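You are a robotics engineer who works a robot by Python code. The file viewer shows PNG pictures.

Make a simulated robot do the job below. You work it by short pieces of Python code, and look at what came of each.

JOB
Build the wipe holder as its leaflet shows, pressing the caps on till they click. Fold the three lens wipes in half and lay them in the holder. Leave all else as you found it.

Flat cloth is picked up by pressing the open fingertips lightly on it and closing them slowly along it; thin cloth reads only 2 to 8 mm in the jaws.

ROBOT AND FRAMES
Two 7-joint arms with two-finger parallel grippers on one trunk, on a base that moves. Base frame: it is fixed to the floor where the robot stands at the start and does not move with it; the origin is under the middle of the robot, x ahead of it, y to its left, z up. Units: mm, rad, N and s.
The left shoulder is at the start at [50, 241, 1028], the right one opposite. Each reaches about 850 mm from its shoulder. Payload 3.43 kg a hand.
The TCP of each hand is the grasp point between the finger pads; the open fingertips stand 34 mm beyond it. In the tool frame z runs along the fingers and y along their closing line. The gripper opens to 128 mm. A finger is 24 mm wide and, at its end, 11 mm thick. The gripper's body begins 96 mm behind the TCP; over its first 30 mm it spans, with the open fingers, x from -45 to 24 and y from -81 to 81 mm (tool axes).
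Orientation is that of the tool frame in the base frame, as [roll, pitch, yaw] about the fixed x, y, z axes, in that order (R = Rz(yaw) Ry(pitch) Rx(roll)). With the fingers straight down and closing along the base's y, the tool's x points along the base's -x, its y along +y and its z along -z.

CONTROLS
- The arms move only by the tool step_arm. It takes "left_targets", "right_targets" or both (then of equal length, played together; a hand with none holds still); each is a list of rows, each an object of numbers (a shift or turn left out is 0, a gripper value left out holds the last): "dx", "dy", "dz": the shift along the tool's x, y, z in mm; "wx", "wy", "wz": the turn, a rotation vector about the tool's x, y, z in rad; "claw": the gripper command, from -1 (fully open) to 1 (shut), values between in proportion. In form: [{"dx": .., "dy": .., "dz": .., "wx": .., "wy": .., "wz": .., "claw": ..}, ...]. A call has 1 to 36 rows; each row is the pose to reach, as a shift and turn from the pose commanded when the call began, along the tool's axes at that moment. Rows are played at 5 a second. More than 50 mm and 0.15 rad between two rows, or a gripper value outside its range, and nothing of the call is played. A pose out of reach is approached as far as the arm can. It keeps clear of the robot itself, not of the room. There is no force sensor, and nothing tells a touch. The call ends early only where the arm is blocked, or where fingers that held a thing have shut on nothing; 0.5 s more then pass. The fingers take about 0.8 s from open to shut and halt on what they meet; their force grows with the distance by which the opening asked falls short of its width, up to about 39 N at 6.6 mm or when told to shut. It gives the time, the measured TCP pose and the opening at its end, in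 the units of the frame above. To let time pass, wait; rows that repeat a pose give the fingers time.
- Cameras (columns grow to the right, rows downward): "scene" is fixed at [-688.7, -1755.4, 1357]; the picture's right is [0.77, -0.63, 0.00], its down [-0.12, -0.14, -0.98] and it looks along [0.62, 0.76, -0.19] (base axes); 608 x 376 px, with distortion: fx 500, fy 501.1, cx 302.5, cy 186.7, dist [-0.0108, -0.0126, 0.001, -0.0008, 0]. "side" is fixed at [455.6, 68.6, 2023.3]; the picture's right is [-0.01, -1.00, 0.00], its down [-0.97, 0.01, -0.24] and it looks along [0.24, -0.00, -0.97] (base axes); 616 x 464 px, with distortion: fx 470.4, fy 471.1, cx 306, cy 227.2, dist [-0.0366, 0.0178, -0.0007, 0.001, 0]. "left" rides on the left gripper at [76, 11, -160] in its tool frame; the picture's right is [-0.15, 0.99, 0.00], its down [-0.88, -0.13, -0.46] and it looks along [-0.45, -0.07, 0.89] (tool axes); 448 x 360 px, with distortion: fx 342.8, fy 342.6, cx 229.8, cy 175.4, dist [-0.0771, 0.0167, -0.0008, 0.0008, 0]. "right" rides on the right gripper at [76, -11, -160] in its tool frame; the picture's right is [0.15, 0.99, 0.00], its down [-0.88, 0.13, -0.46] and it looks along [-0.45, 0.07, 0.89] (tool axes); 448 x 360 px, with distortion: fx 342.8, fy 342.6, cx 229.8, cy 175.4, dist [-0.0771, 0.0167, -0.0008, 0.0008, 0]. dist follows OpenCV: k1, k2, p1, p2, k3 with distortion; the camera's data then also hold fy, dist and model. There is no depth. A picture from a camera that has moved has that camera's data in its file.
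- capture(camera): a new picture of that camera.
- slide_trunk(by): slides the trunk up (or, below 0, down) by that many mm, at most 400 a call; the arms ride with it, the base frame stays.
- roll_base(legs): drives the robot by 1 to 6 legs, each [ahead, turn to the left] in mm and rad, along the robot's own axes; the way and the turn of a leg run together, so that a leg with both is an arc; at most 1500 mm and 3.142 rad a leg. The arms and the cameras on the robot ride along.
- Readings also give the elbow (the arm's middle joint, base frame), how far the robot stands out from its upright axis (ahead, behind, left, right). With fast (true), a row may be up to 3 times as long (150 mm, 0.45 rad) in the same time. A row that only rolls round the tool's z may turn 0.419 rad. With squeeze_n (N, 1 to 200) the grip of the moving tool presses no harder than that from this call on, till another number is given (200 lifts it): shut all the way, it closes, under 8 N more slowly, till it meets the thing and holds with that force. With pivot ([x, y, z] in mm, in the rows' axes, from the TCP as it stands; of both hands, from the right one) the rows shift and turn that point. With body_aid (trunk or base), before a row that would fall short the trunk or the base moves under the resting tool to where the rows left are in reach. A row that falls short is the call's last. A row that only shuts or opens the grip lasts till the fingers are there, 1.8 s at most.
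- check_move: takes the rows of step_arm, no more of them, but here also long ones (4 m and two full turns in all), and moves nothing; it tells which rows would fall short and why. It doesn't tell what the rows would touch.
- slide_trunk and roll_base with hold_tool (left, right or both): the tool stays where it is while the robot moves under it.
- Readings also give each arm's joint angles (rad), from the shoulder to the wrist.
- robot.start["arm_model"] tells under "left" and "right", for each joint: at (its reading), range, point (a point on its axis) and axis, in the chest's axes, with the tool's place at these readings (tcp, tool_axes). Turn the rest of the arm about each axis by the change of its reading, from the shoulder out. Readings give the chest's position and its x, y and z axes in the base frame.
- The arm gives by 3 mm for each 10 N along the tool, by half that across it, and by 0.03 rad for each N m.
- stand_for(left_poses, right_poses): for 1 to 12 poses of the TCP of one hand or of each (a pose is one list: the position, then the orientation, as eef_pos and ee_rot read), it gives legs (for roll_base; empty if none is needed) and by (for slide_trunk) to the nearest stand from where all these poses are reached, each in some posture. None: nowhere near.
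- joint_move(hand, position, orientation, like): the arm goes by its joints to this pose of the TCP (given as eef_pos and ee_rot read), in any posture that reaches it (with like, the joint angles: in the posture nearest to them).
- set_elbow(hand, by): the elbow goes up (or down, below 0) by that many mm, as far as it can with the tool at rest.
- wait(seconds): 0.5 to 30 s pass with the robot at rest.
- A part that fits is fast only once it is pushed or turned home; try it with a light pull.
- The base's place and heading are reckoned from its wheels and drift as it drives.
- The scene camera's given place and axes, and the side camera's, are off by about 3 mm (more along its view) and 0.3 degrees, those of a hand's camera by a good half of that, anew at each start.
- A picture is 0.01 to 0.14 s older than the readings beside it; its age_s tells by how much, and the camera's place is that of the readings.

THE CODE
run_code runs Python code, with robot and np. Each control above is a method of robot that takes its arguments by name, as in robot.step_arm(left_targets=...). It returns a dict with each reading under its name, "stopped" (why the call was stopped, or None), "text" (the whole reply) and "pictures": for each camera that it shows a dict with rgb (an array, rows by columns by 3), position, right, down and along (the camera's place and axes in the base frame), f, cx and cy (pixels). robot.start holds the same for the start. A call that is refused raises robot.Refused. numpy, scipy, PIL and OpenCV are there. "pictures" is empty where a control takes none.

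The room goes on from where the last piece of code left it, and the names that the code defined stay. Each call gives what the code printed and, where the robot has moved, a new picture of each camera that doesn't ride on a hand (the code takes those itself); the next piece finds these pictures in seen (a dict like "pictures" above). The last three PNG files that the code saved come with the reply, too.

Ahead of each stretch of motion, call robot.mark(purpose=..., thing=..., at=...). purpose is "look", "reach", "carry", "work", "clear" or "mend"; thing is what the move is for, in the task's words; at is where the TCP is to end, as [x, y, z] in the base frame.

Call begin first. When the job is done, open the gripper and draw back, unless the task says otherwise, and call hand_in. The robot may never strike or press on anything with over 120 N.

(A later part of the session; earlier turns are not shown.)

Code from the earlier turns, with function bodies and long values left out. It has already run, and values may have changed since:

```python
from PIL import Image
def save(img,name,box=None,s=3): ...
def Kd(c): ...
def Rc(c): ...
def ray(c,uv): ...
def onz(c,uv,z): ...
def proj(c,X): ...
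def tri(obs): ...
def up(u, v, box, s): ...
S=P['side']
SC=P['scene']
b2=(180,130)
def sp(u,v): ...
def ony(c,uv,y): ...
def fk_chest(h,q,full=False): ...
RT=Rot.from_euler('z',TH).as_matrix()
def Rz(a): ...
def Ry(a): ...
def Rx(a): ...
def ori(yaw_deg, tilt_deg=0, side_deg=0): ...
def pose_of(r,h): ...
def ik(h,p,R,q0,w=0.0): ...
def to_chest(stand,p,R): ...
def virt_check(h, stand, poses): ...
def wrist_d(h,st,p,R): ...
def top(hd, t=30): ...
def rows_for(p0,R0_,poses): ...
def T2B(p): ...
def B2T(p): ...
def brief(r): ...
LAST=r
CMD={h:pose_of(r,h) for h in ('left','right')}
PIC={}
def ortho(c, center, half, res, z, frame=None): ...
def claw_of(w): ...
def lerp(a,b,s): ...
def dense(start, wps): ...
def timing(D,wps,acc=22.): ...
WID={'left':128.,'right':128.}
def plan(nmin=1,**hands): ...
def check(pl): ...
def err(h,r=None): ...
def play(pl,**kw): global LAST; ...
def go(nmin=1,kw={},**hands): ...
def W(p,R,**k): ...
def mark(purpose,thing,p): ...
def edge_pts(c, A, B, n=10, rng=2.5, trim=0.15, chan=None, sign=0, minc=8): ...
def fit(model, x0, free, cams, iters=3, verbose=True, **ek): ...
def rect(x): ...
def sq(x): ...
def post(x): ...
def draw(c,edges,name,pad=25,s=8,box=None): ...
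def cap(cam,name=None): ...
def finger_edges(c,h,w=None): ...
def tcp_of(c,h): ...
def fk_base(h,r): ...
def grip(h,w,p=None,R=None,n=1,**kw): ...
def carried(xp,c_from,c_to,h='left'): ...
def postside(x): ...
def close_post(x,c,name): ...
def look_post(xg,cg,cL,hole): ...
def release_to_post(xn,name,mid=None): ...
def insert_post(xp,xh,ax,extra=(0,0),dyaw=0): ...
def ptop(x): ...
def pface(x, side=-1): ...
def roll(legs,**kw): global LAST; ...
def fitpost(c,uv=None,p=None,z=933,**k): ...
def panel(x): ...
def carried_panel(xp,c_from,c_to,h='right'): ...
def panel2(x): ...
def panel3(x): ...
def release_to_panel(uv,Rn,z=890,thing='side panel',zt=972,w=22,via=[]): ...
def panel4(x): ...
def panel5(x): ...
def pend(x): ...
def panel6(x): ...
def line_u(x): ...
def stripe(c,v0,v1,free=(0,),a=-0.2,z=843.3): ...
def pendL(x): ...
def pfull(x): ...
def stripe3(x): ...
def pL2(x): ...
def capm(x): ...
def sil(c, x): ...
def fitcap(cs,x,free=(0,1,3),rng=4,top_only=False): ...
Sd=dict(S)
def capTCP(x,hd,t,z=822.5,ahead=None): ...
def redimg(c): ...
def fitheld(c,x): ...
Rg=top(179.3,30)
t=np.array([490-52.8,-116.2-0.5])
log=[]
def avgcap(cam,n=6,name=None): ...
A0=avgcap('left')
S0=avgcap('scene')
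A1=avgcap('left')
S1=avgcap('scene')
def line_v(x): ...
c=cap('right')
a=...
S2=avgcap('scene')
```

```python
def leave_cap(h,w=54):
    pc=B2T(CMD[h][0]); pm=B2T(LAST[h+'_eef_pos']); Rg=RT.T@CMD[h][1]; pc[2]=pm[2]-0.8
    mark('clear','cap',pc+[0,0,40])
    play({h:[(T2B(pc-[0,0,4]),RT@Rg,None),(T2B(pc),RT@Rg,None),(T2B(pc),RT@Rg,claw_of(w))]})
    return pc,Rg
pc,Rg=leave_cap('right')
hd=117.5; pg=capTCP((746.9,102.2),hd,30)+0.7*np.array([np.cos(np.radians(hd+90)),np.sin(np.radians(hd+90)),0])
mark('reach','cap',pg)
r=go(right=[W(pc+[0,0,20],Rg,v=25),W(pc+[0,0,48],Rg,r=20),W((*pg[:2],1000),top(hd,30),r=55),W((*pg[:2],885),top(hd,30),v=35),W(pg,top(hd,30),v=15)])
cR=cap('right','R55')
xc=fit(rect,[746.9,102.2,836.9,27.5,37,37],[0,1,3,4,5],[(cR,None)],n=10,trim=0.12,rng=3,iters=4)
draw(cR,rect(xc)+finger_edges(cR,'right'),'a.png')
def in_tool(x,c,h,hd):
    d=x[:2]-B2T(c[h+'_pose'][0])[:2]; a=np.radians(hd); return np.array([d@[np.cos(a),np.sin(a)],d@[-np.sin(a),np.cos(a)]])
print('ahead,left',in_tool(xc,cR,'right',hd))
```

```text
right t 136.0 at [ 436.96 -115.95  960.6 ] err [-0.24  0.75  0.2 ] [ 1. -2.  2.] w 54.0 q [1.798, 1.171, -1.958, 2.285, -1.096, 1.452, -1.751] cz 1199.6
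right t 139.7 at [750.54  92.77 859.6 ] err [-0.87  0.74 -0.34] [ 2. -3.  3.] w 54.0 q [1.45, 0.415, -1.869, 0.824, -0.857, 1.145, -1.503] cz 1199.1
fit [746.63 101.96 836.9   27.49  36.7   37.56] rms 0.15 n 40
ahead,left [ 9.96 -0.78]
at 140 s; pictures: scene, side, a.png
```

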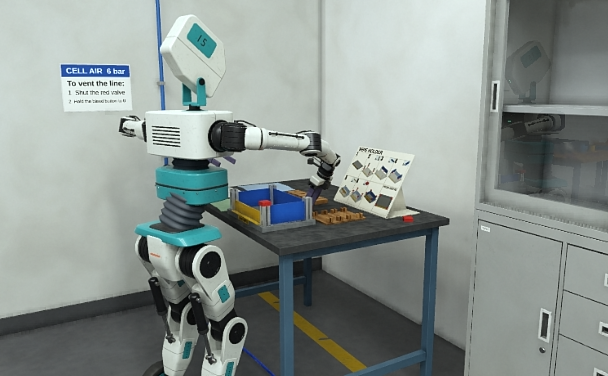

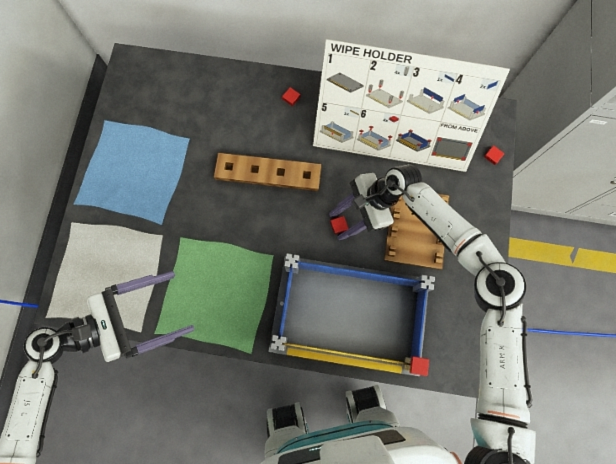

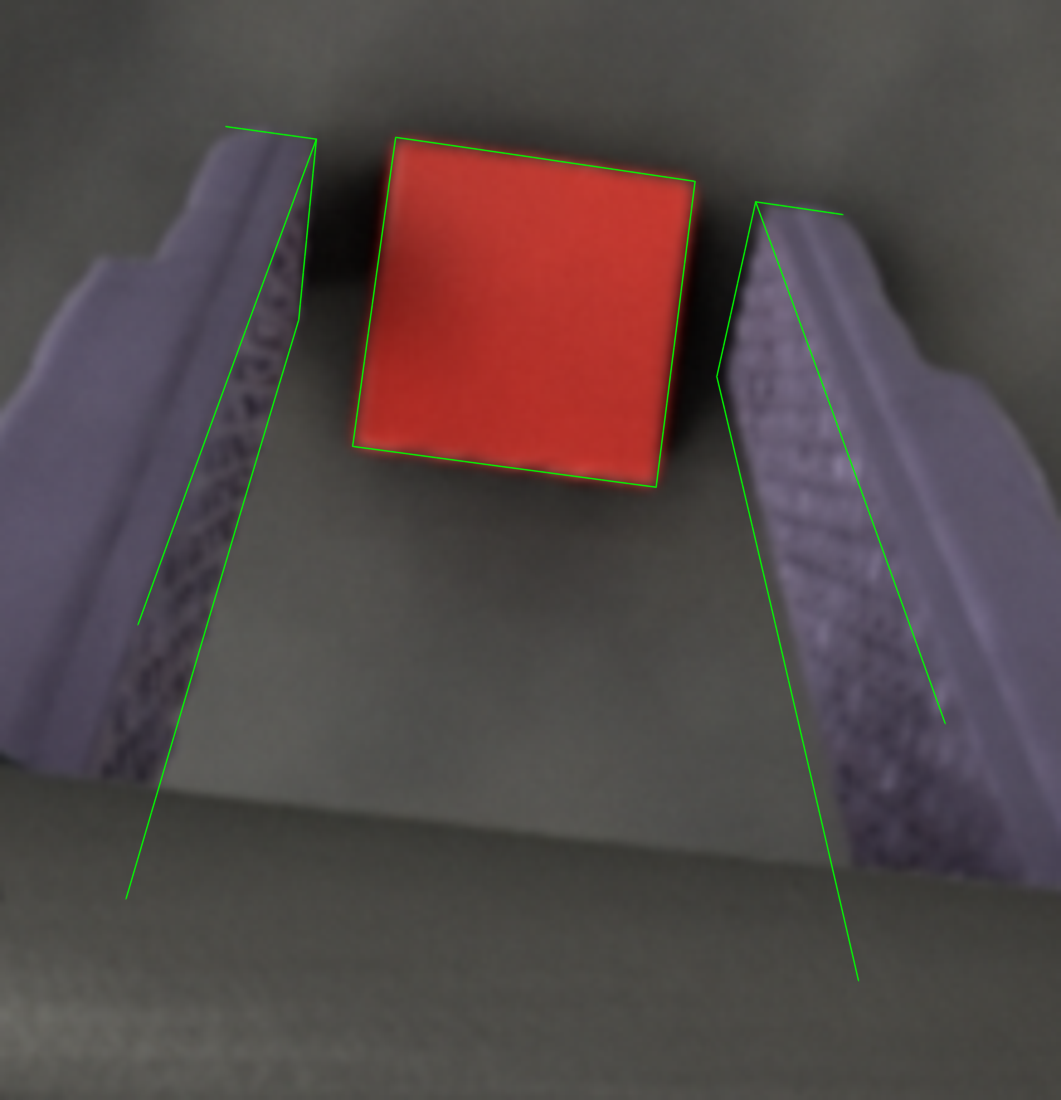

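```python
cpre=cR; xpre=xc.copy()
r=grip('right',0,n=3)
cg=cap('right','R56')
pc=B2T(CMD['right'][0]); Rg=RT.T@CMD['right'][1]; zg=B2T(r['right_eef_pos'])[2]
mark('carry','cap',(437,204,961))
r=go(right=[W(pc+[0,0,20],Rg,v=20),W(pc+[0,0,128],Rg,r=45),W((490,203.5,977),top(179.7,30))])
cR=cap('right','R57')
xq,ax=carried(xpre,cpre,cR,'right'); print(xq,ax*1000)
xq2=fitheld(cR,xq); xq3=fit(rect,xq2,[0,1,3,4,5],[(cR,None)],n=10,trim=0.12,rng=2.5,iters=4)
print([in_tool(x_,cR,'right',179.7) for x_ in (xq,xq2,xq3)])
xP=fitpost(cR,p=(427,204.3),z=933.3)
draw(cR,rect(xq)+post(xP),'a.png')
```

```text
right t 140.8 at [751.41  92.41 859.7 ] err [ 0.    0.38 -0.24] [ 1. -5.  3.] w 36.0 q [1.45, 0.415, -1.869, 0.822, -0.857, 1.147, -1.504] cz 1199.1
right t 143.8 at [489.67 203.82 976.7 ] err [-0.33  0.32 -0.3 ] [-1.  1.  1.] w 36.0 q [1.682, 0.077, -1.808, 1.241, -0.86, 1.452, -1.716] cz 1200.3
[479.76 204.51 954.02  89.48  36.7   37.56] [  2.48   3.62 999.99]
fit [478.66 204.39 954.02  89.96  35.79  36.81] rms 0.45 n 40
fit [479.04 204.33 954.02  89.91  36.81  37.64] rms 0.72 n 39
[array([ 9.91, -0.64]), array([11.01, -0.51]), array([10.63, -0.46])]
fit [427.44 204.24 933.3   -0.6   30.     5.4    8.  ] rms 0.31 n 80
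at 144 s; pictures: scene, side, a.png
```

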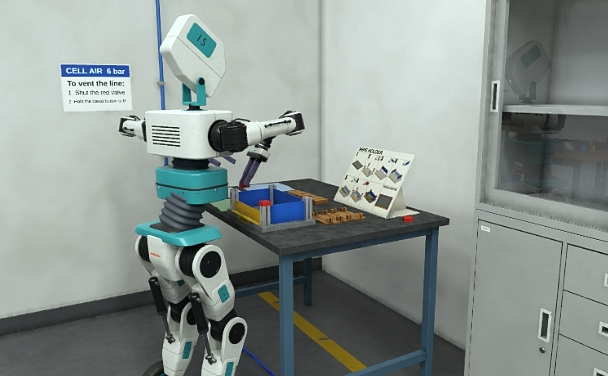

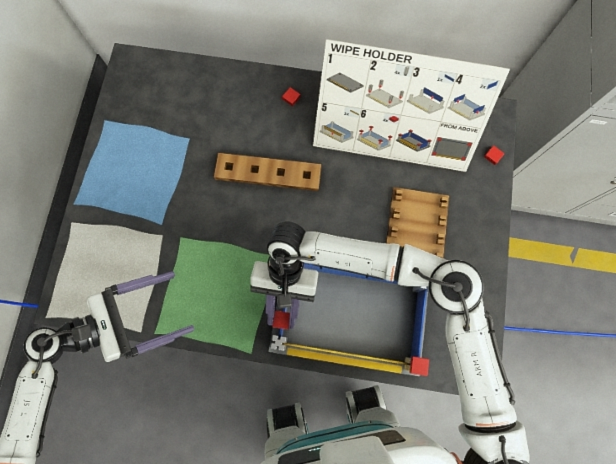

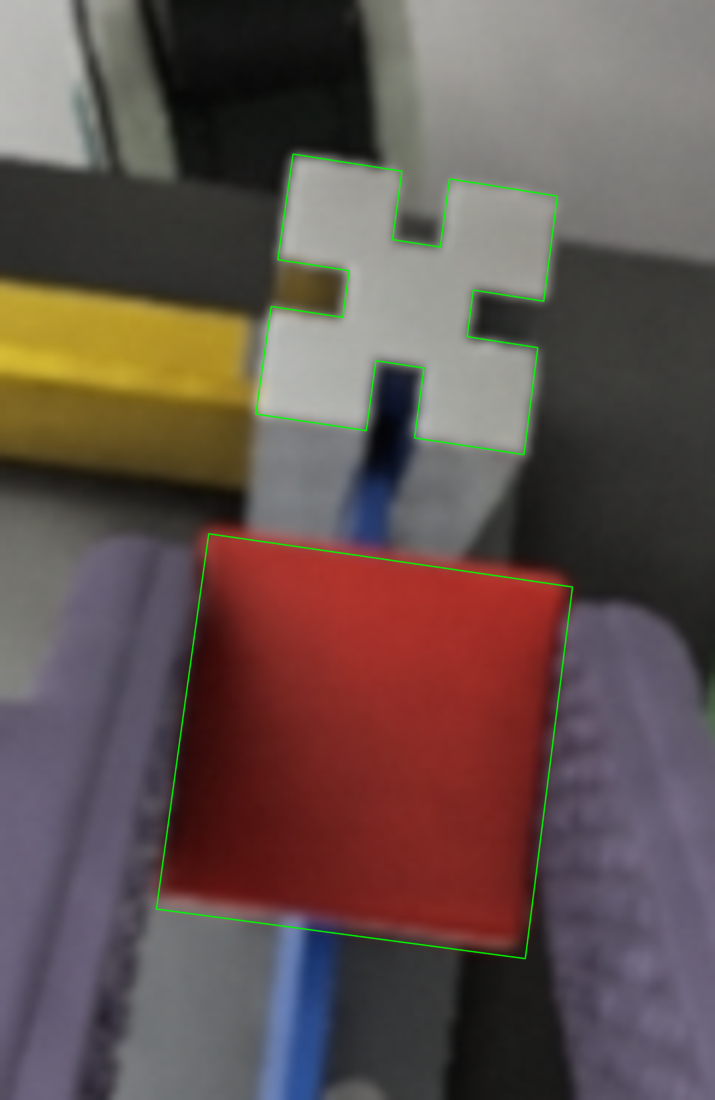

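```python
def start_cap(h,t,Rg,zg):
    mark('carry','cap',(*t,zg+106))
    go(**{h:[W((*t,zg+116.3),Rg,r=3,v=25),W((*t,zg+112.3),Rg,v=4),W((*t,zg+106.3),Rg,v=3)]})
    return err(h)[0][2]<1.5
def press_cap(h,t,Rg,zg,d=12.5):
    mark('work','cap',(*t,zg+101.7))
    go(**{h:[W((*t,zg+101.7-d),Rg,v=4)]}); z=B2T(LAST[h+'_eef_pos'])[2]; print('rise over the table grasp',z-zg); return z
Rg=top(179.3,30); t=np.array([490-51.4,203.5-0.1])
if start_cap('right',t,Rg,zg):
    zh=press_cap('right',t,Rg,zg)
    A0=avgcap('left'); S0=avgcap('scene')
    r=go(right=[W((*t,zh+3.5),Rg,v=6)])
    A1=avgcap('left'); S1=avgcap('scene')
    save(np.hstack([x['rgb'][50:160,335:415] for x in (A0,A1)]),'a.png',None,8)
    save(np.hstack([x['rgb'][178:222,222:250] for x in (S0,S1)]),'b.png',None,20)
```

```text
right t 145.3 at [438.28 203.64 966.  ] err [-0.32  0.24  0.  ] [-1.  3.  6.] w 36.0 q [1.679, 0.082, -1.808, 1.422, -0.888, 1.335, -1.578] cz 1200.3
right t 146.6 at [439.02 204.07 961.5 ] err [ 0.42  0.67 12.6 ] [3. 7. 5.] w 36.0 q [1.674, 0.075, -1.827, 1.408, -0.878, 1.321, -1.599] cz 1202.2
rise over the table grasp 101.79999999999995
right t 147.6 at [438.69 204.22 964.2 ] err [ 0.09  0.82 -0.8 ] [0. 1. 5.] w 36.0 q [1.682, 0.077, -1.822, 1.419, -0.881, 1.325, -1.588] cz 1201.6
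at 148 s; pictures: scene, side, a.png, b.png
```

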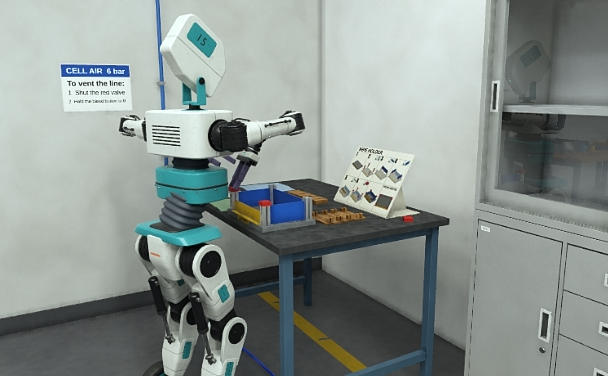

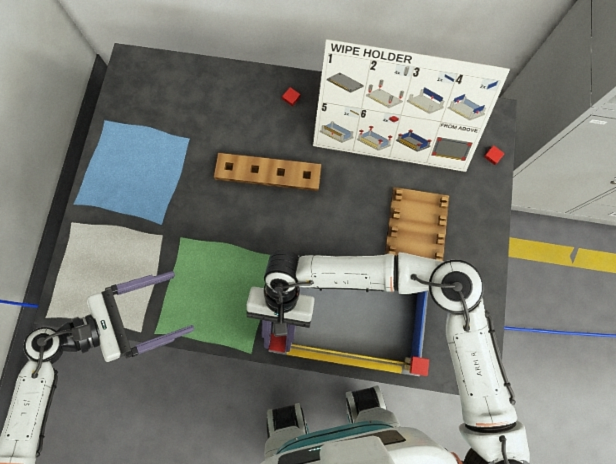

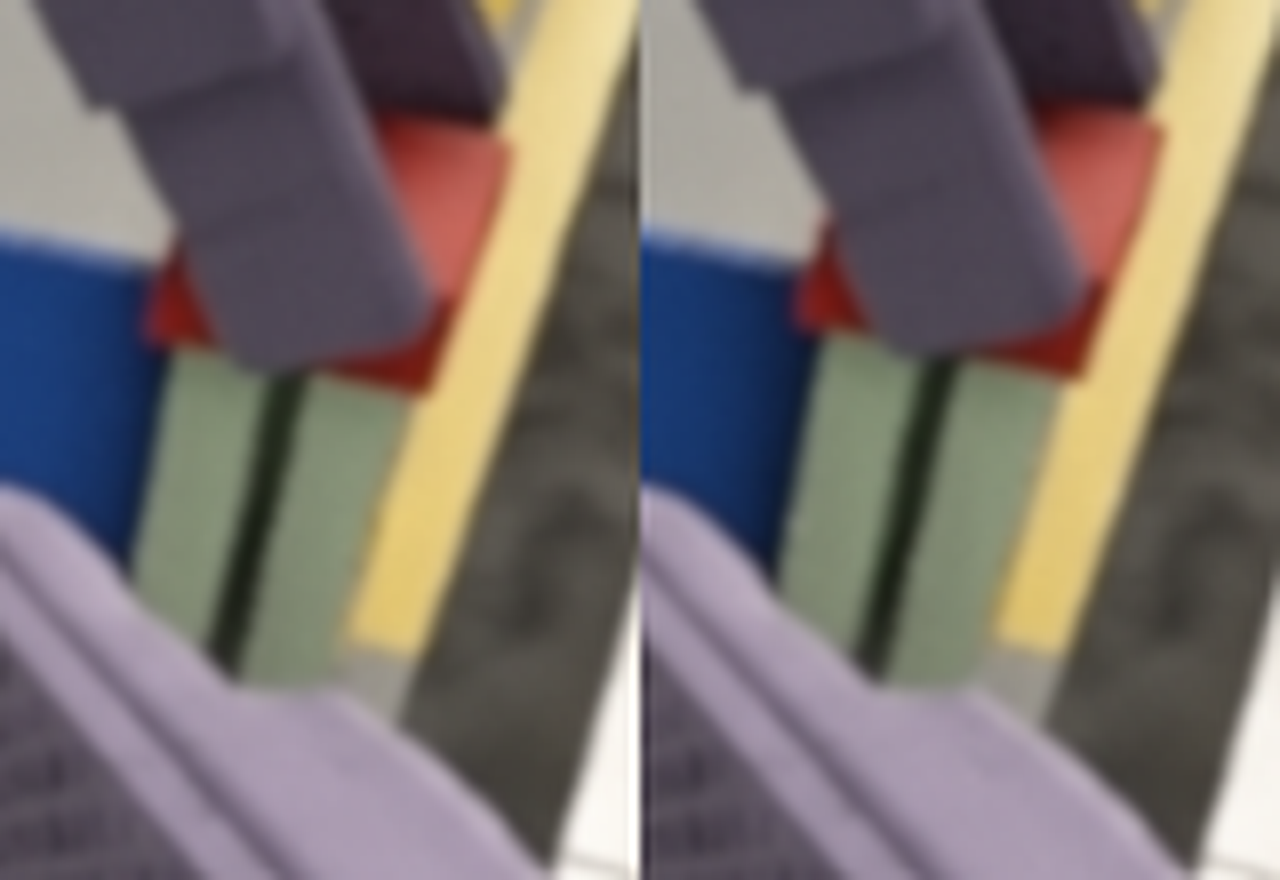

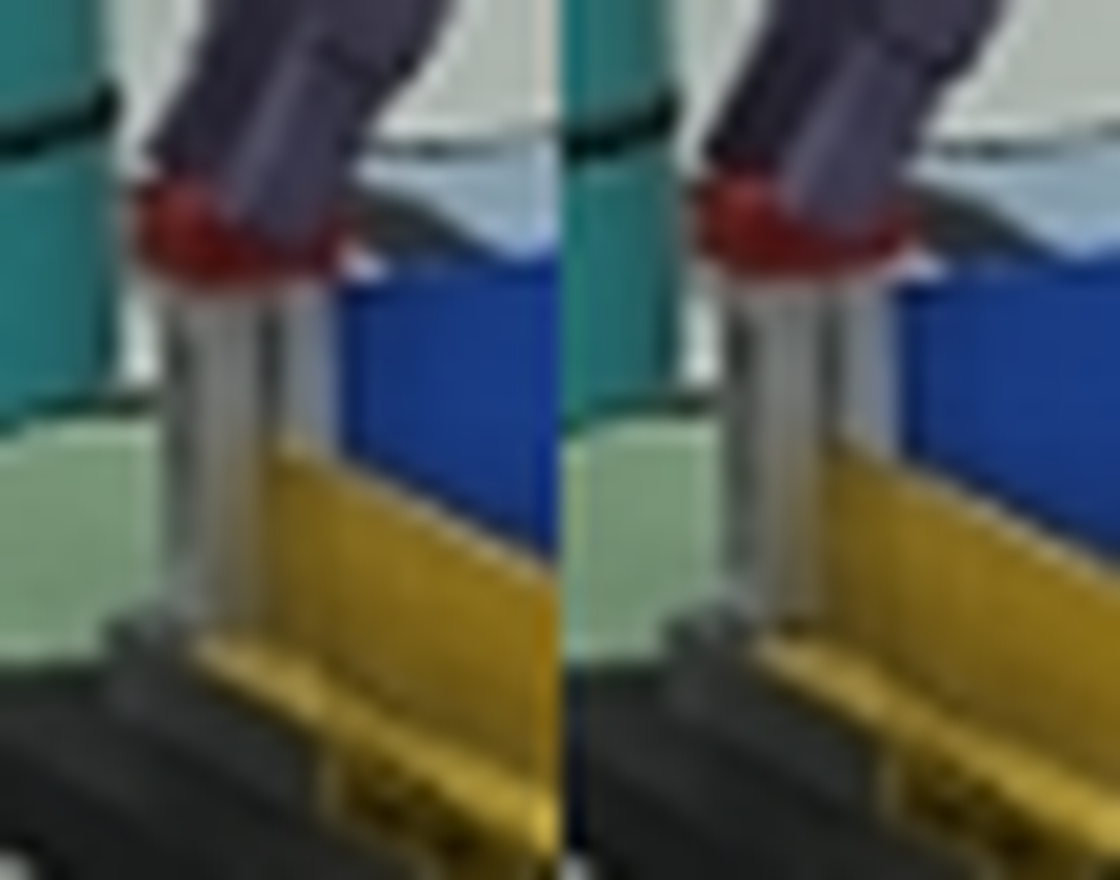

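```python
r=go(right=[W((*t,zh-6),Rg,v=5)])
lBR=B2T(onz(S,sp(1025,376),823)); lBL=B2T(onz(S,sp(689,321),823))
lTR=B2T(tri([(S,sp(1120,152)),(SC,up(1174,125,b2,5))])[0]); lTL=B2T(tri([(S,sp(717,88)),(SC,up(897,80,b2,5))])[0])
print(lBR,lBL,lTR,lTL)
print('hand cam BL corner',B2T(onz(PIC['L2'],up(651,271,(0,0),2.8),823)),'edge in R26',B2T(onz(PIC['R26'],up(900,590,(0,0),2.8),823)),B2T(onz(PIC['R26'],up(945,5,(0,0),2.8),823)))
def hand_pts(p,R,w):
    P_=[]
    for x in np.linspace(-45,24,8):
        for y in np.linspace(-81,81,19):
            for z in (-96,-111,-126,-150): P_.append((x,y,z))
    for s in (1,-1):
        for z in np.linspace(-96,34,27):
            th_=11 if z>10 else 21
            for x in (-12,12):
                for y in (w/2,w/2+th_): P_.append((x,s*y,z))
    for dx in (-20,20):
        for dy in (-30,30):
            for dz in (-30,10): P_.append((76+dx,dy,-160+dz))
    return np.array(p)+np.array(P_)@R.T
def leaf_dist(X,off=(0,0,0)):
    O=lBR+off; e1=lBL-lBR; L1=np.linalg.norm(e1); e1/=L1; e2=lTR-lBR; e2-=e1*(e2@e1); L2=np.linalg.norm(e2); e2/=L2; n=np.cross(e1,e2)
    if n[0]<0: n=-n
    d=X-O; a,b,c_=d@e1,d@e2,d@n
    return np.sqrt((a-np.clip(a,0,L1))**2+(b-np.clip(b,0,L2))**2+np.minimum(c_,0)**2).min()
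for t_ in (40,45,50,55,60,65):
    pg=capTCP((1008,-286.5),-31.5,t_); X=hand_pts(pg,top(-31.5,t_),50)
    print(t_,pg,'leaflet',round(leaf_dist(X),1),'lowest body z',X[:608,2].min().round(0),'wrist',[round(wrist_d('right',(145,11,20.85,z),pg,top(-31.5,t_))[0]) for z in (1200,1150,1100)])
save(Sd['rgb'],'a.png',(440,60,530,190),8)
```

```text
right t 148.1 at [438.59 204.2  961.6 ] err [-0.01  0.8   6.1 ] [0. 3. 5.] w 36.0 q [1.674, 0.075, -1.824, 1.414, -0.885, 1.321, -1.592] cz 1202.2
[ 950.4  -213.09  823.  ] [956.21 207.48 823.  ] [1102.25 -216.63 1084.94] [1111.1   202.88 1084.28]
hand cam BL corner [954.62 207.8  823.  ] edge in R26 [952.16 -73.27 823.  ] [957.3  165.89 823.  ]
40 [ 997.2  -279.88  858.26] leaflet 6.0 lowest body z 903.0 wrist [612, 601, 594]
45 [ 994.74 -278.37  857.03] leaflet 4.2 lowest body z 893.0 wrist [601, 589, 580]
50 [ 992.37 -276.92  855.55] leaflet 2.1 lowest body z 883.0 wrist [593, 579, 569]
55 [ 990.12 -275.54  853.83] leaflet 1.5 lowest body z 872.0 wrist [587, 571, 559]
60 [ 988.01 -274.25  851.89] leaflet 0.0 lowest body z 861.0 wrist [584, 566, 553]
65 [ 986.05 -273.05  849.74] leaflet 0.0 lowest body z 850.0 wrist [584, 564, 548]
at 148 s; pictures: scene, side, a.png
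```

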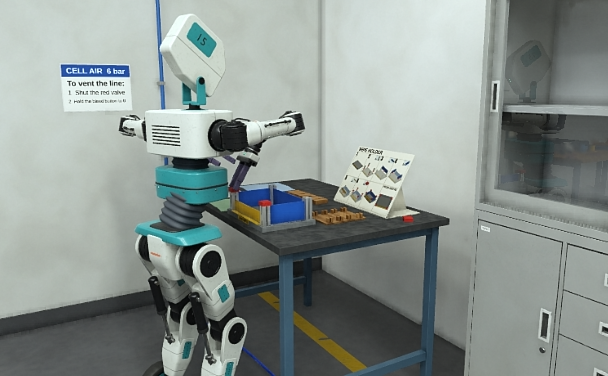

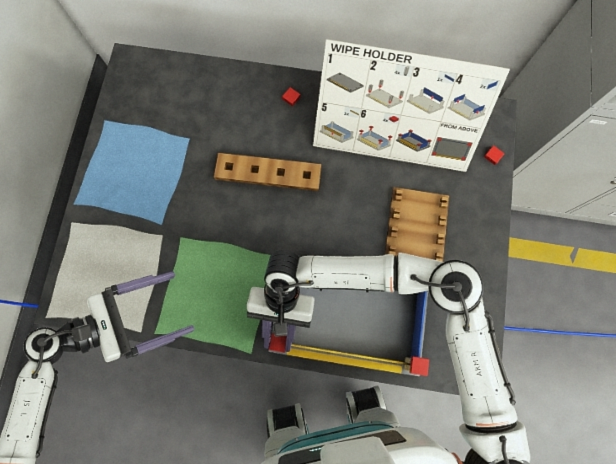

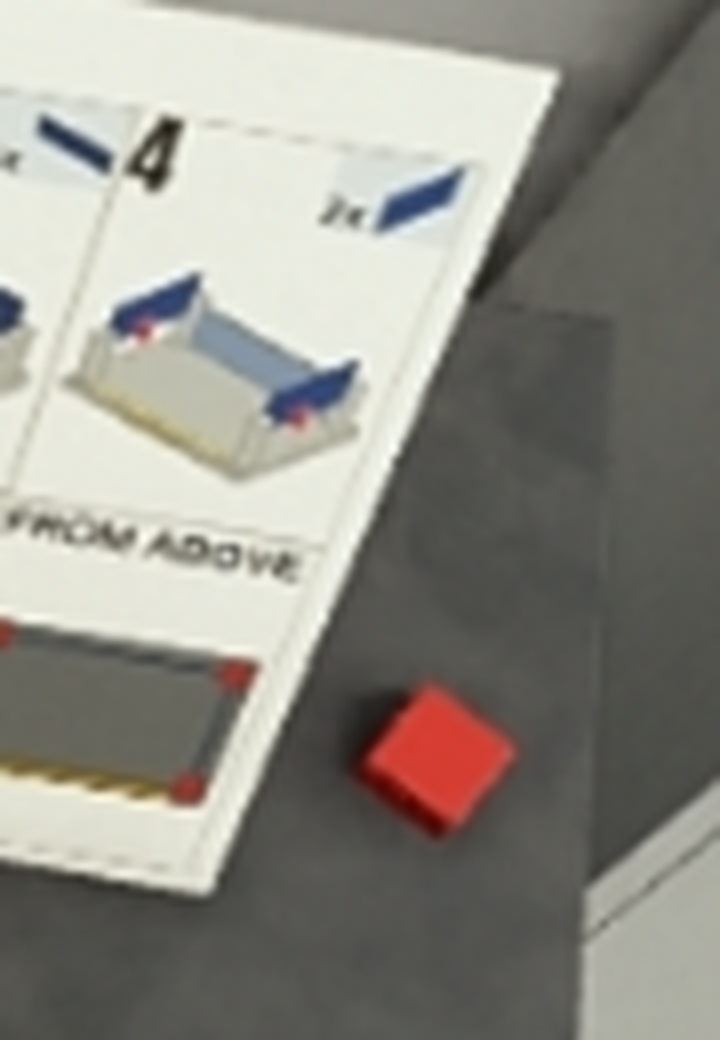

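```python
c=PIC['R55']; p,R=c['right_pose']
def on_tool_x(c,uv,x=12,h='right'):
    p,R=c[h+'_pose']; o,v=ray(c,uv); o=R.T@(o-p); v=R.T@v; return o+v*(x-o[0])/v[0]
c=PIC['R26']
for uv in [(522,338),(578,338),(505,405),(472,408),(400,590),(358,682),(527,700),(728,362),(778,368),(803,447),(838,456),(905,600),(968,750)]:
    print(uv,on_tool_x(c,up(*uv,(0,0),2.8)))
print('w',c['right_w'])
def hand_parts(p,R,w,hw=81):
    B_=[(x,y,z) for x in np.linspace(-45,24,10) for y in np.linspace(-hw,hw,33) for z in (-96,-111,-126,-150)]
    F_=[(x,s*y,z) for s in (1,-1) for z in np.linspace(-96,34,66) for x in (-12,0,12) for y in (w/2,w/2+(11 if z>8 else 17))]
    C_=[(76+dx,dy,-160+dz) for dx in (-20,20) for dy in (-30,30) for dz in (-30,10)]
    return [np.array(p)+np.array(k)@R.T for k in (B_,F_,C_)]
for hd_,t_,sd in ((-31.5,30,0),(-31.5,35,0),(-31.5,40,0),(-31.5,45,0),(-31.5,50,0),(58.5,20,0),(58.5,30,0),(58.5,45,0),(58.5,60,0)):
    pg=capTCP((1008,-286.5),hd_,t_); Rr=top(hd_,t_)
    print(hd_,t_,[round(leaf_dist(k),1) for k in hand_parts(pg,Rr,46)],'wrist',(pg-Rr[:,2]*236).round(0))
```

```text
(522, 338) [ 12.   -26.74  28.04]
(578, 338) [ 12.   -15.54  32.99]
(505, 405) [ 12.   -25.49  -8.11]
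(472, 408) [ 12.   -30.62 -11.28]
(400, 590) [ 12.   -30.09 -66.93]
(358, 682) [ 12.   -30.51 -83.98]
(527, 700) [ 12.   -13.52 -83.56]
(728, 362) [12.   16.18 31.08]
(778, 368) [12.   26.98 31.82]
(803, 447) [12.   26.23 -8.81]
(838, 456) [ 12.    32.13 -10.65]
(905, 600) [ 12.    32.99 -55.16]
(968, 750) [ 12.    32.85 -83.75]
w 30.3
-31.5 30 [np.float64(8.3), np.float64(14.8), np.float64(64.6)] wrist [ 898. -219. 1064.]
-31.5 35 [np.float64(11.6), np.float64(13.7), np.float64(67.9)] wrist [ 884. -211. 1053.]
-31.5 40 [np.float64(17.5), np.float64(11.7), np.float64(74.5)] wrist [ 868. -201. 1039.]
-31.5 45 [np.float64(22.6), np.float64(9.7), np.float64(82.6)] wrist [ 852. -191. 1024.]
-31.5 50 [np.float64(26.9), np.float64(7.9), np.float64(91.4)] wrist [ 838. -182. 1007.]
58.5 20 [np.float64(84.3), np.float64(39.7), np.float64(61.3)] wrist [ 963. -359. 1082.]
58.5 30 [np.float64(105.4), np.float64(41.2), np.float64(97.4)] wrist [ 941. -397. 1064.]
58.5 45 [np.float64(128.6), np.float64(40.7), np.float64(143.7)] wrist [ 913. -442. 1024.]
58.5 60 [np.float64(149.6), np.float64(44.9), np.float64(185.5)] wrist [ 889. -481.  970.]
at 148 s; pictures: none, as the robot has not moved
```

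```python
pc,Rg=leave_cap('right',w=50)
r=go(right=[W(pc+[0,0,20],Rg,v=25),W(pc+[0,0,50],Rg,r=15),W(pc+[50,-60,70],top(160,30))])
pg=capTCP((1008.5,-287),-31.5,40)
mark('reach','cap',pg)
r=roll([[62,0]])
cR=cap('right','R58'); cL=cap('left','L58')
save(cR['rgb'],'a.png',None,2); save(cap('scene')['rgb'],'b.png',(110,130,330,376),4)
```

```text
right t 149.2 at [438.78 204.24 960.6 ] err [ 0.18  0.84 -0.2 ] [ 0.  3. -4.] w 50.0 q [1.674, 0.08, -1.824, 1.421, -0.887, 1.316, -1.581] cz 1201.8
right t 150.9 at [ 488.66  143.81 1031.1 ] err [0.06 0.41 0.3 ] [ 2. -3. -2.] w 50.0 q [1.84, 0.412, -1.805, 1.663, -0.824, 1.272, -1.337] cz 1200.2
None [207.8, -2.5, 0.201] chest [ 202.79   33.28 1200.2 ] hd 20.86273662018635 L [ 523.41  461.25 1030.3 ] R [ 546.13  165.6  1030.4 ] [520.0, 280.0, 600.0, 410.0]
at 152 s; pictures: scene, side, a.png, b.png
```

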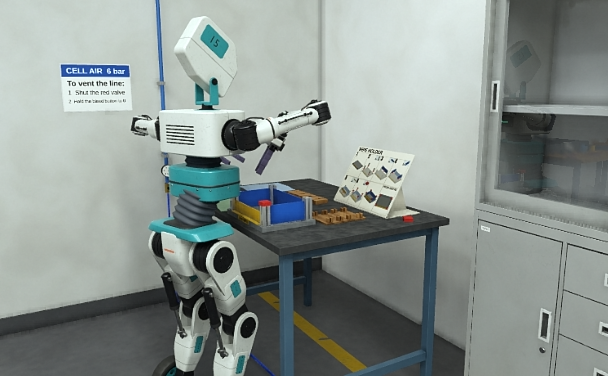

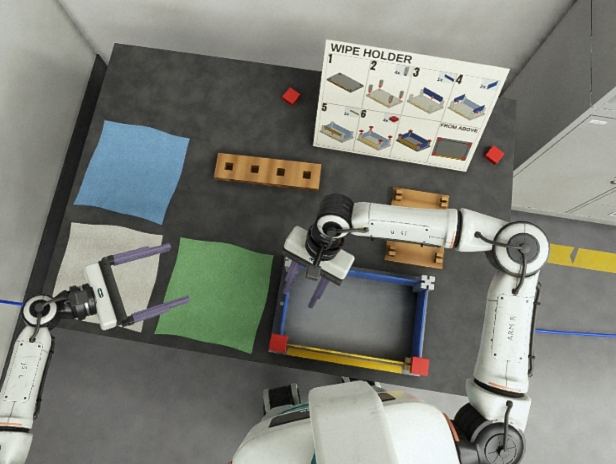

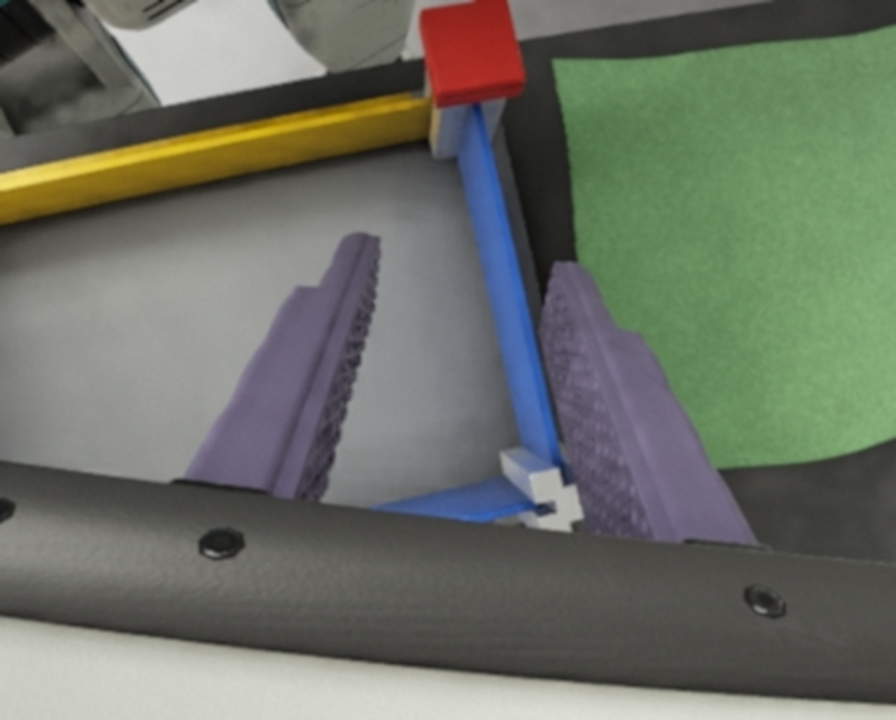

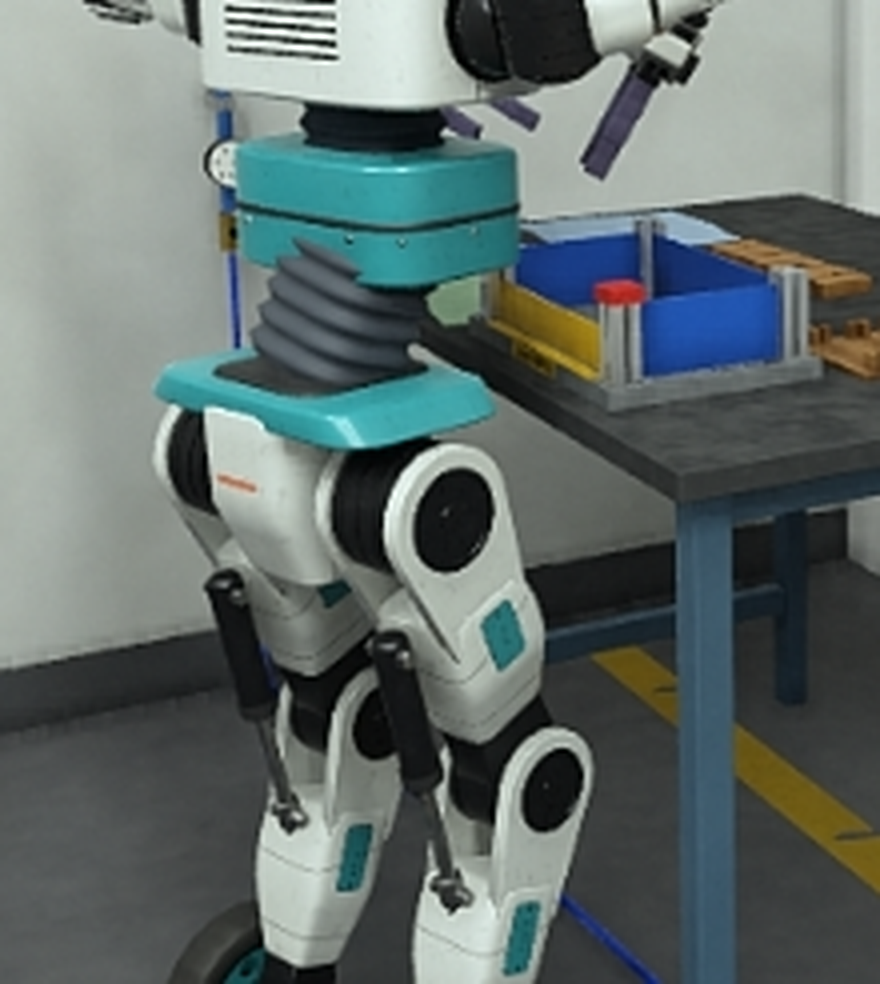

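```python
xk=fitcap([cR],[427.4,204.2,939,0,37.4,14.5],rng=5)
def path_clear(pl,h):
    return [round(min(leaf_dist(k) for k in hand_parts(B2T(p),RT.T@R,64*(1-cl) if cl is not None else WID[h]))) for p,R,cl in pl[h]]
pl=plan(right=[W((680,-20,1015),top(80,30),r=100),W((880,-250,985),top(-10,38),r=80),W((pg[0]-8,pg[1]-6,915),top(-31.5,40),v=35,w=47)])
print(check(pl)); cl=path_clear(pl,'right'); print(cl)
if min(cl)>25:
    r=play(pl); cR=cap('right','R59'); save(cR['rgb'],'a.png',None,2.8)
```

```text
fit [427.06 203.92 939.    -0.63  37.4   14.5 ] rms 0.45 n 26
(28, 'every row is in reach')
[388, 374, 360, 347, 336, 327, 320, 314, 310, 298, 284, 270, 255, 239, 222, 207, 192, 177, 163, 150, 140, 123, 102, 77, 53, 38, 31, 30]
right t 158.3 at [ 989.99 -285.6   915.4 ] err [0.29 0.78 0.4 ] [ 2. -1.  3.] w 47.0 q [1.665, 0.923, -2.121, 1.133, -2.066, 0.937, 1.447] cz 1199.3
at 158 s; pictures: scene, side, a.png
```

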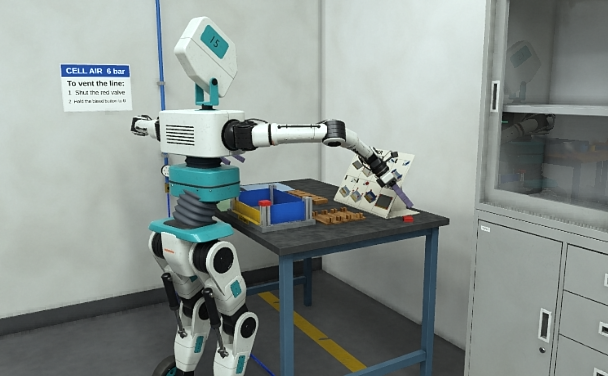

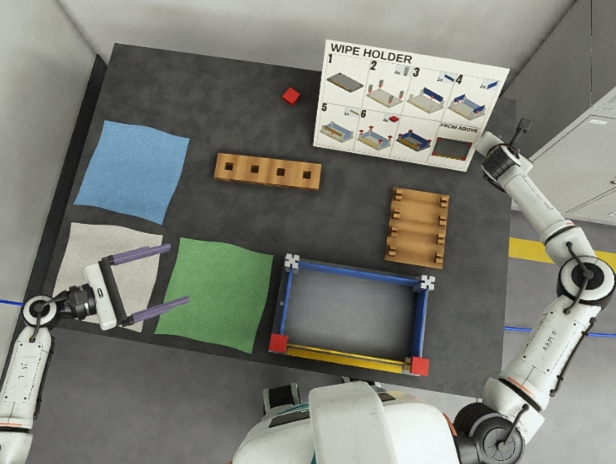

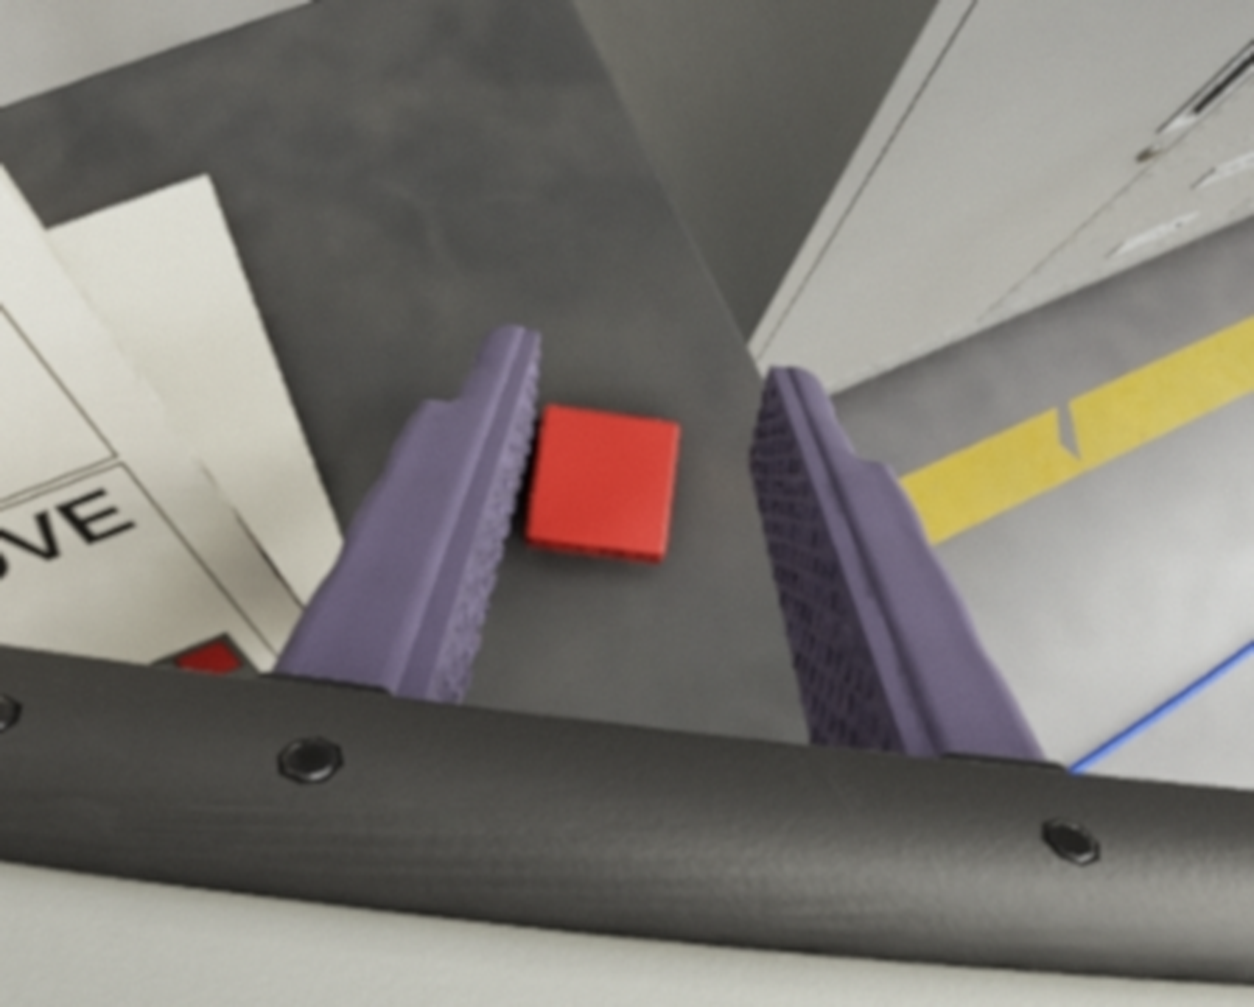

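```python
print('foot',[B2T(onz(cR,up(*uv,(0,0),2.8),825)) for uv in ((207,175),(343,540),(48,228))])
e1=lBL-lBR; e2=lTR-lBR; n=np.cross(e1,e2); n/=np.linalg.norm(n)
def onleaf(c,uv):
    o,v=ray(c,uv); o=B2T(o); v=RT.T@v; return o+v*((lBR-o)@n)/(v@n)
print('edge',[onleaf(cR,up(*uv,(0,0),2.8)) for uv in ((2,165),(48,228),(205,465),(245,520),(305,607))])
xc=fitcap([cR],[1008.5,-287,836.9,-31.5,37.45,14.6],rng=5)
draw(cR,capm(xc)+[(lBR,lTR)],'a.png',box=(0,0,448,360))
pg=capTCP(xc,xc[3],40,ahead=14)
print(pg,[round(leaf_dist(k),1) for k in hand_parts(pg,top(xc[3],40),46)])
```

```text
foot [array([1140.4 , -221.36,  825.  ]), array([1021.65, -219.11,  825.  ]), array([1142.29, -173.52,  825.  ])]
edge [array([1042.23, -218.64,  981.5 ]), array([1037.63, -218.93,  973.56]), array([1015.12, -217.9 ,  934.72]), array([1007.92, -217.96,  922.3 ]), array([ 994.42, -217.47,  899.01])]
fit [1006.53 -289.63  836.9   -31.62   37.45   14.6 ] rms 0.53 n 32
[ 994.61 -282.29  858.26] [np.float64(19.5), np.float64(14.7), np.float64(77.4)]
at 158 s; pictures: a.png
```

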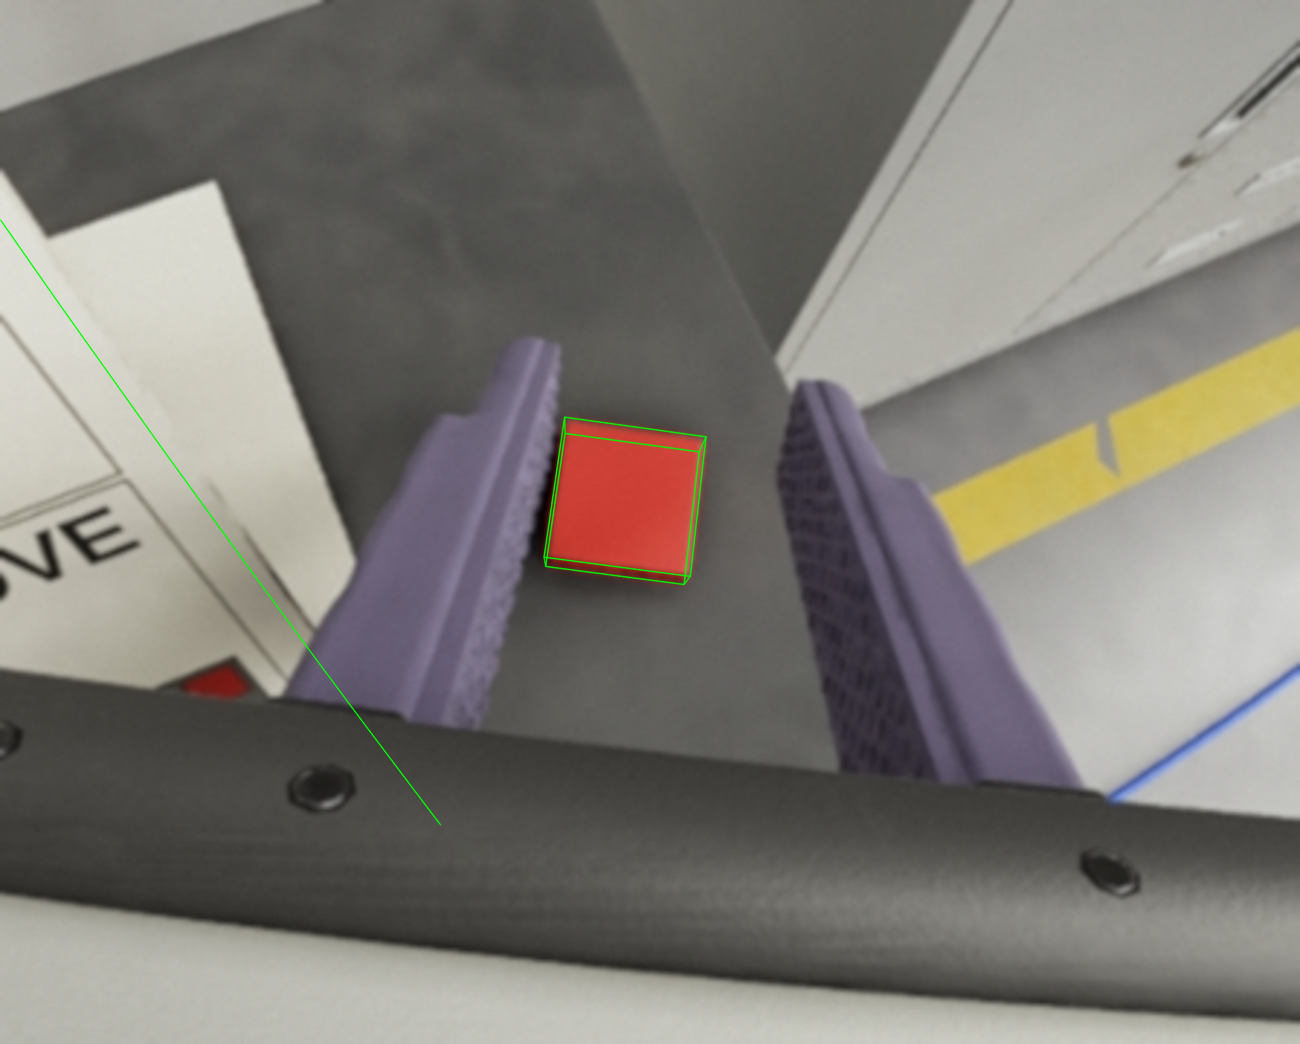

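```python
hd=-31.65; pc=pg+0.5*np.array([np.cos(np.radians(hd+90)),np.sin(np.radians(hd+90)),0])-[0.2,0.6,0.3]
r=go(right=[W((*pc[:2],885),top(hd,40),r=10,v=20),W(pc,top(hd,40),v=12)])
cpre=cap('right','R60'); xpre=fit(rect,[*xc[:4],37,37],[0,1,3,4,5],[(cpre,None)],n=10,trim=0.12,rng=3,iters=4); print(in_tool(xpre,cpre,'right',hd))
r=grip('right',0,n=3); zg=B2T(r['right_eef_pos'])[2]
Rg=RT.T@CMD['right'][1]
mark('carry','cap',(616,-130,960))
pl=plan(right=[W(pc+[0,0,20],Rg,v=20),W(pc+[-6,-4,75],Rg,r=30),W((850,-265,985),top(15,40),r=90),W((615.8,-183,zg+117),top(89.7,40))])
print(check(pl)); cl=path_clear(pl,'right'); print(cl)
r=play(pl)
cR=cap('right','R61')
xq,ax=carried(xpre,cpre,cR,'right'); print(xq,ax*1000)
xq2=fitheld(cR,xq); xq3=fit(rect,xq2,[0,1,3,4,5],[(cR,None)],n=10,trim=0.12,rng=2.5,iters=4)
print([in_tool(x_,cR,'right',89.7) for x_ in (xq,xq2,xq3)])
xP=fitpost(cR,p=(616.4,-116.9),z=933.3)
draw(cR,rect(xq2)+post(xP),'a.png')
```

```text
right t 159.6 at [ 995.02 -282.32  858.4 ] err [0.34 0.15 0.44] [ 1. -1.  5.] w 47.0 q [1.518, 0.845, -2.11, 1.002, -2.082, 0.833, 1.496] cz 1199.3
fit [1006.15 -289.59  836.9   -32.01   36.8    36.29] rms 0.21 n 40
[13.3  -0.35]
right t 160.9 at [ 995.05 -282.51  858.7 ] err [ 0.37 -0.05  0.74] [ 1. -1. -0.] w 36.0 q [1.518, 0.841, -2.108, 0.998, -2.08, 0.836, 1.497] cz 1199.3
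(19, 'every row is in reach')
[28, 43, 59, 68, 75, 88, 105, 126, 147, 165, 184, 204, 226, 249, 271, 294, 317, 324, 326]
right t 165.1 at [ 615.05 -183.09  976.6 ] err [-0.75 -0.09  0.9 ] [ 2. -4.  3.] w 36.0 q [2.053, 1.993, -2.058, 2.154, -1.15, 1.272, -1.079] cz 1199.4
[ 615.64 -170.37  955.12   89.28   36.8    36.29] [ -4.27  -3.02 999.99]
fit [ 616.06 -170.08  955.12   89.92   34.92   35.97] rms 0.51 n 38
fit [ 615.87 -170.17  955.12   90.4    35.29   36.79] rms 0.52 n 40
[array([12.72, -0.52]), array([13.02, -0.94]), array([12.93, -0.75])]
fit [ 616.68 -117.76  933.3     0.65   30.      5.4     8.  ] rms 0.32 n 80
at 165 s; pictures: scene, side, a.png
```

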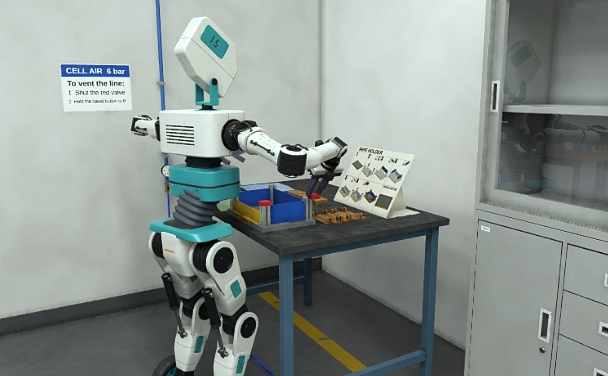

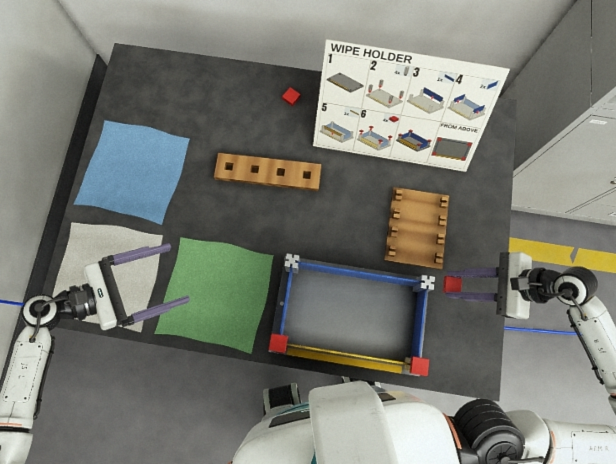

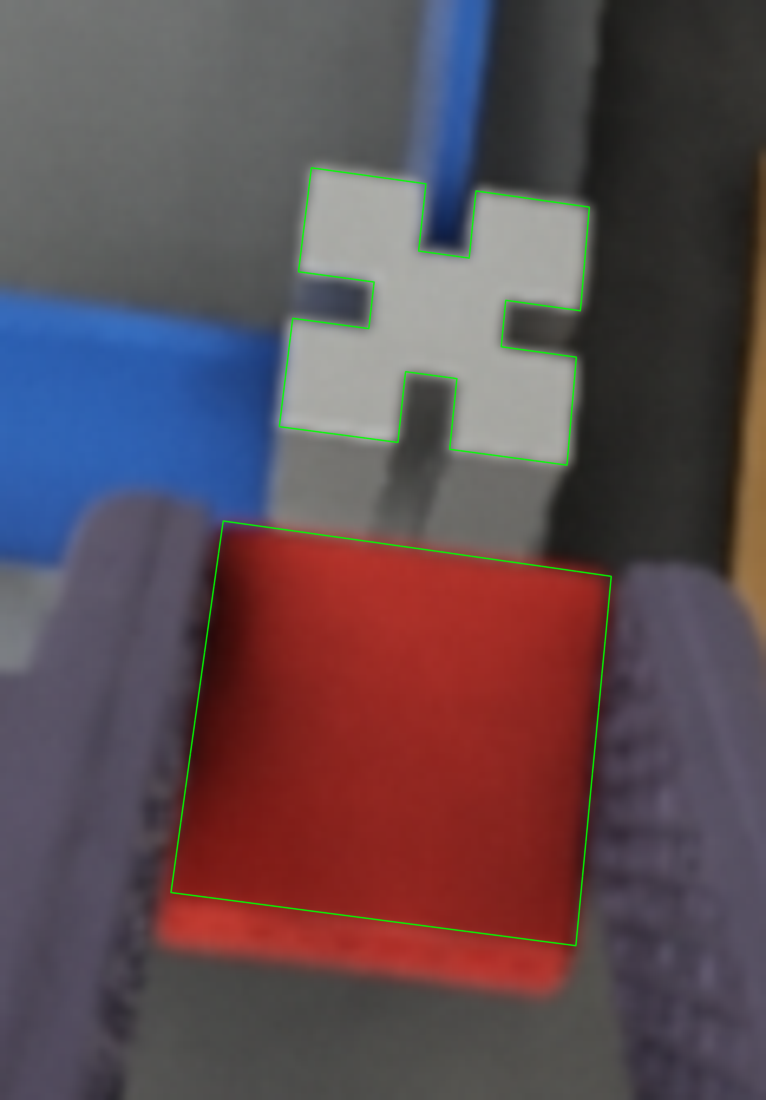

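```python
a=np.hstack([np.asarray(PIC[n]['rgb'])[110:215,185:285] for n in ('R60','R61')]); save(a,'a.png',None,6.5)
save(avgcap('scene')['rgb'][175:215,295:345],'b.png',None,20)
def capp(x): # u,v,ztop,heading,length,width,height,pitch
    u,v,z,a,sl,sw,H,pt=x[:8]; Q=Rz(np.radians(a))@Ry(np.radians(pt)); f=lambda s,y,d:np.array([u,v,z])+Q@[s,y,-d]
    return [(f(sl/2,sw/2,0),f(sl/2,-sw/2,0)),(f(-sl/2,sw/2,0),f(-sl/2,-sw/2,0)),(f(-sl/2,sw/2,H),f(-sl/2,-sw/2,H))]
y0=fit(capp,[*xpre[:3],-31.7,36.6,36.6,14,0],[0,4,6],[(PIC['R60'],None)],n=12,trim=0.15,rng=2.5)
y1=fit(capp,[*xq2[:3],90,y0[4],36.6,y0[6],0],[1,7],[(cR,None)],n=12,trim=0.15,rng=4)
y1=fit(capp,y1,[1,2,7],[(cR,None)],n=12,trim=0.15,rng=3)
Image.fromarray(np.hstack([draw(PIC['R60'],capp(y0),None,box=(185,110,285,215),s=6),draw(cR,capp(y1),None,box=(185,110,285,215),s=6)])).save('c.png')
```

```text
fit [1006.12 -289.59  836.9   -31.7    36.84   36.6    15.94    0.  ] rms 0.2 n 36
fit [ 616.06 -169.88  955.12   90.     36.84   36.6    15.94    5.81] rms 0.32 n 36
fit [ 616.06 -169.41  953.15   90.     36.84   36.6    15.94    5.39] rms 0.17 n 36
at 165 s; pictures: a.png, b.png, c.png
```

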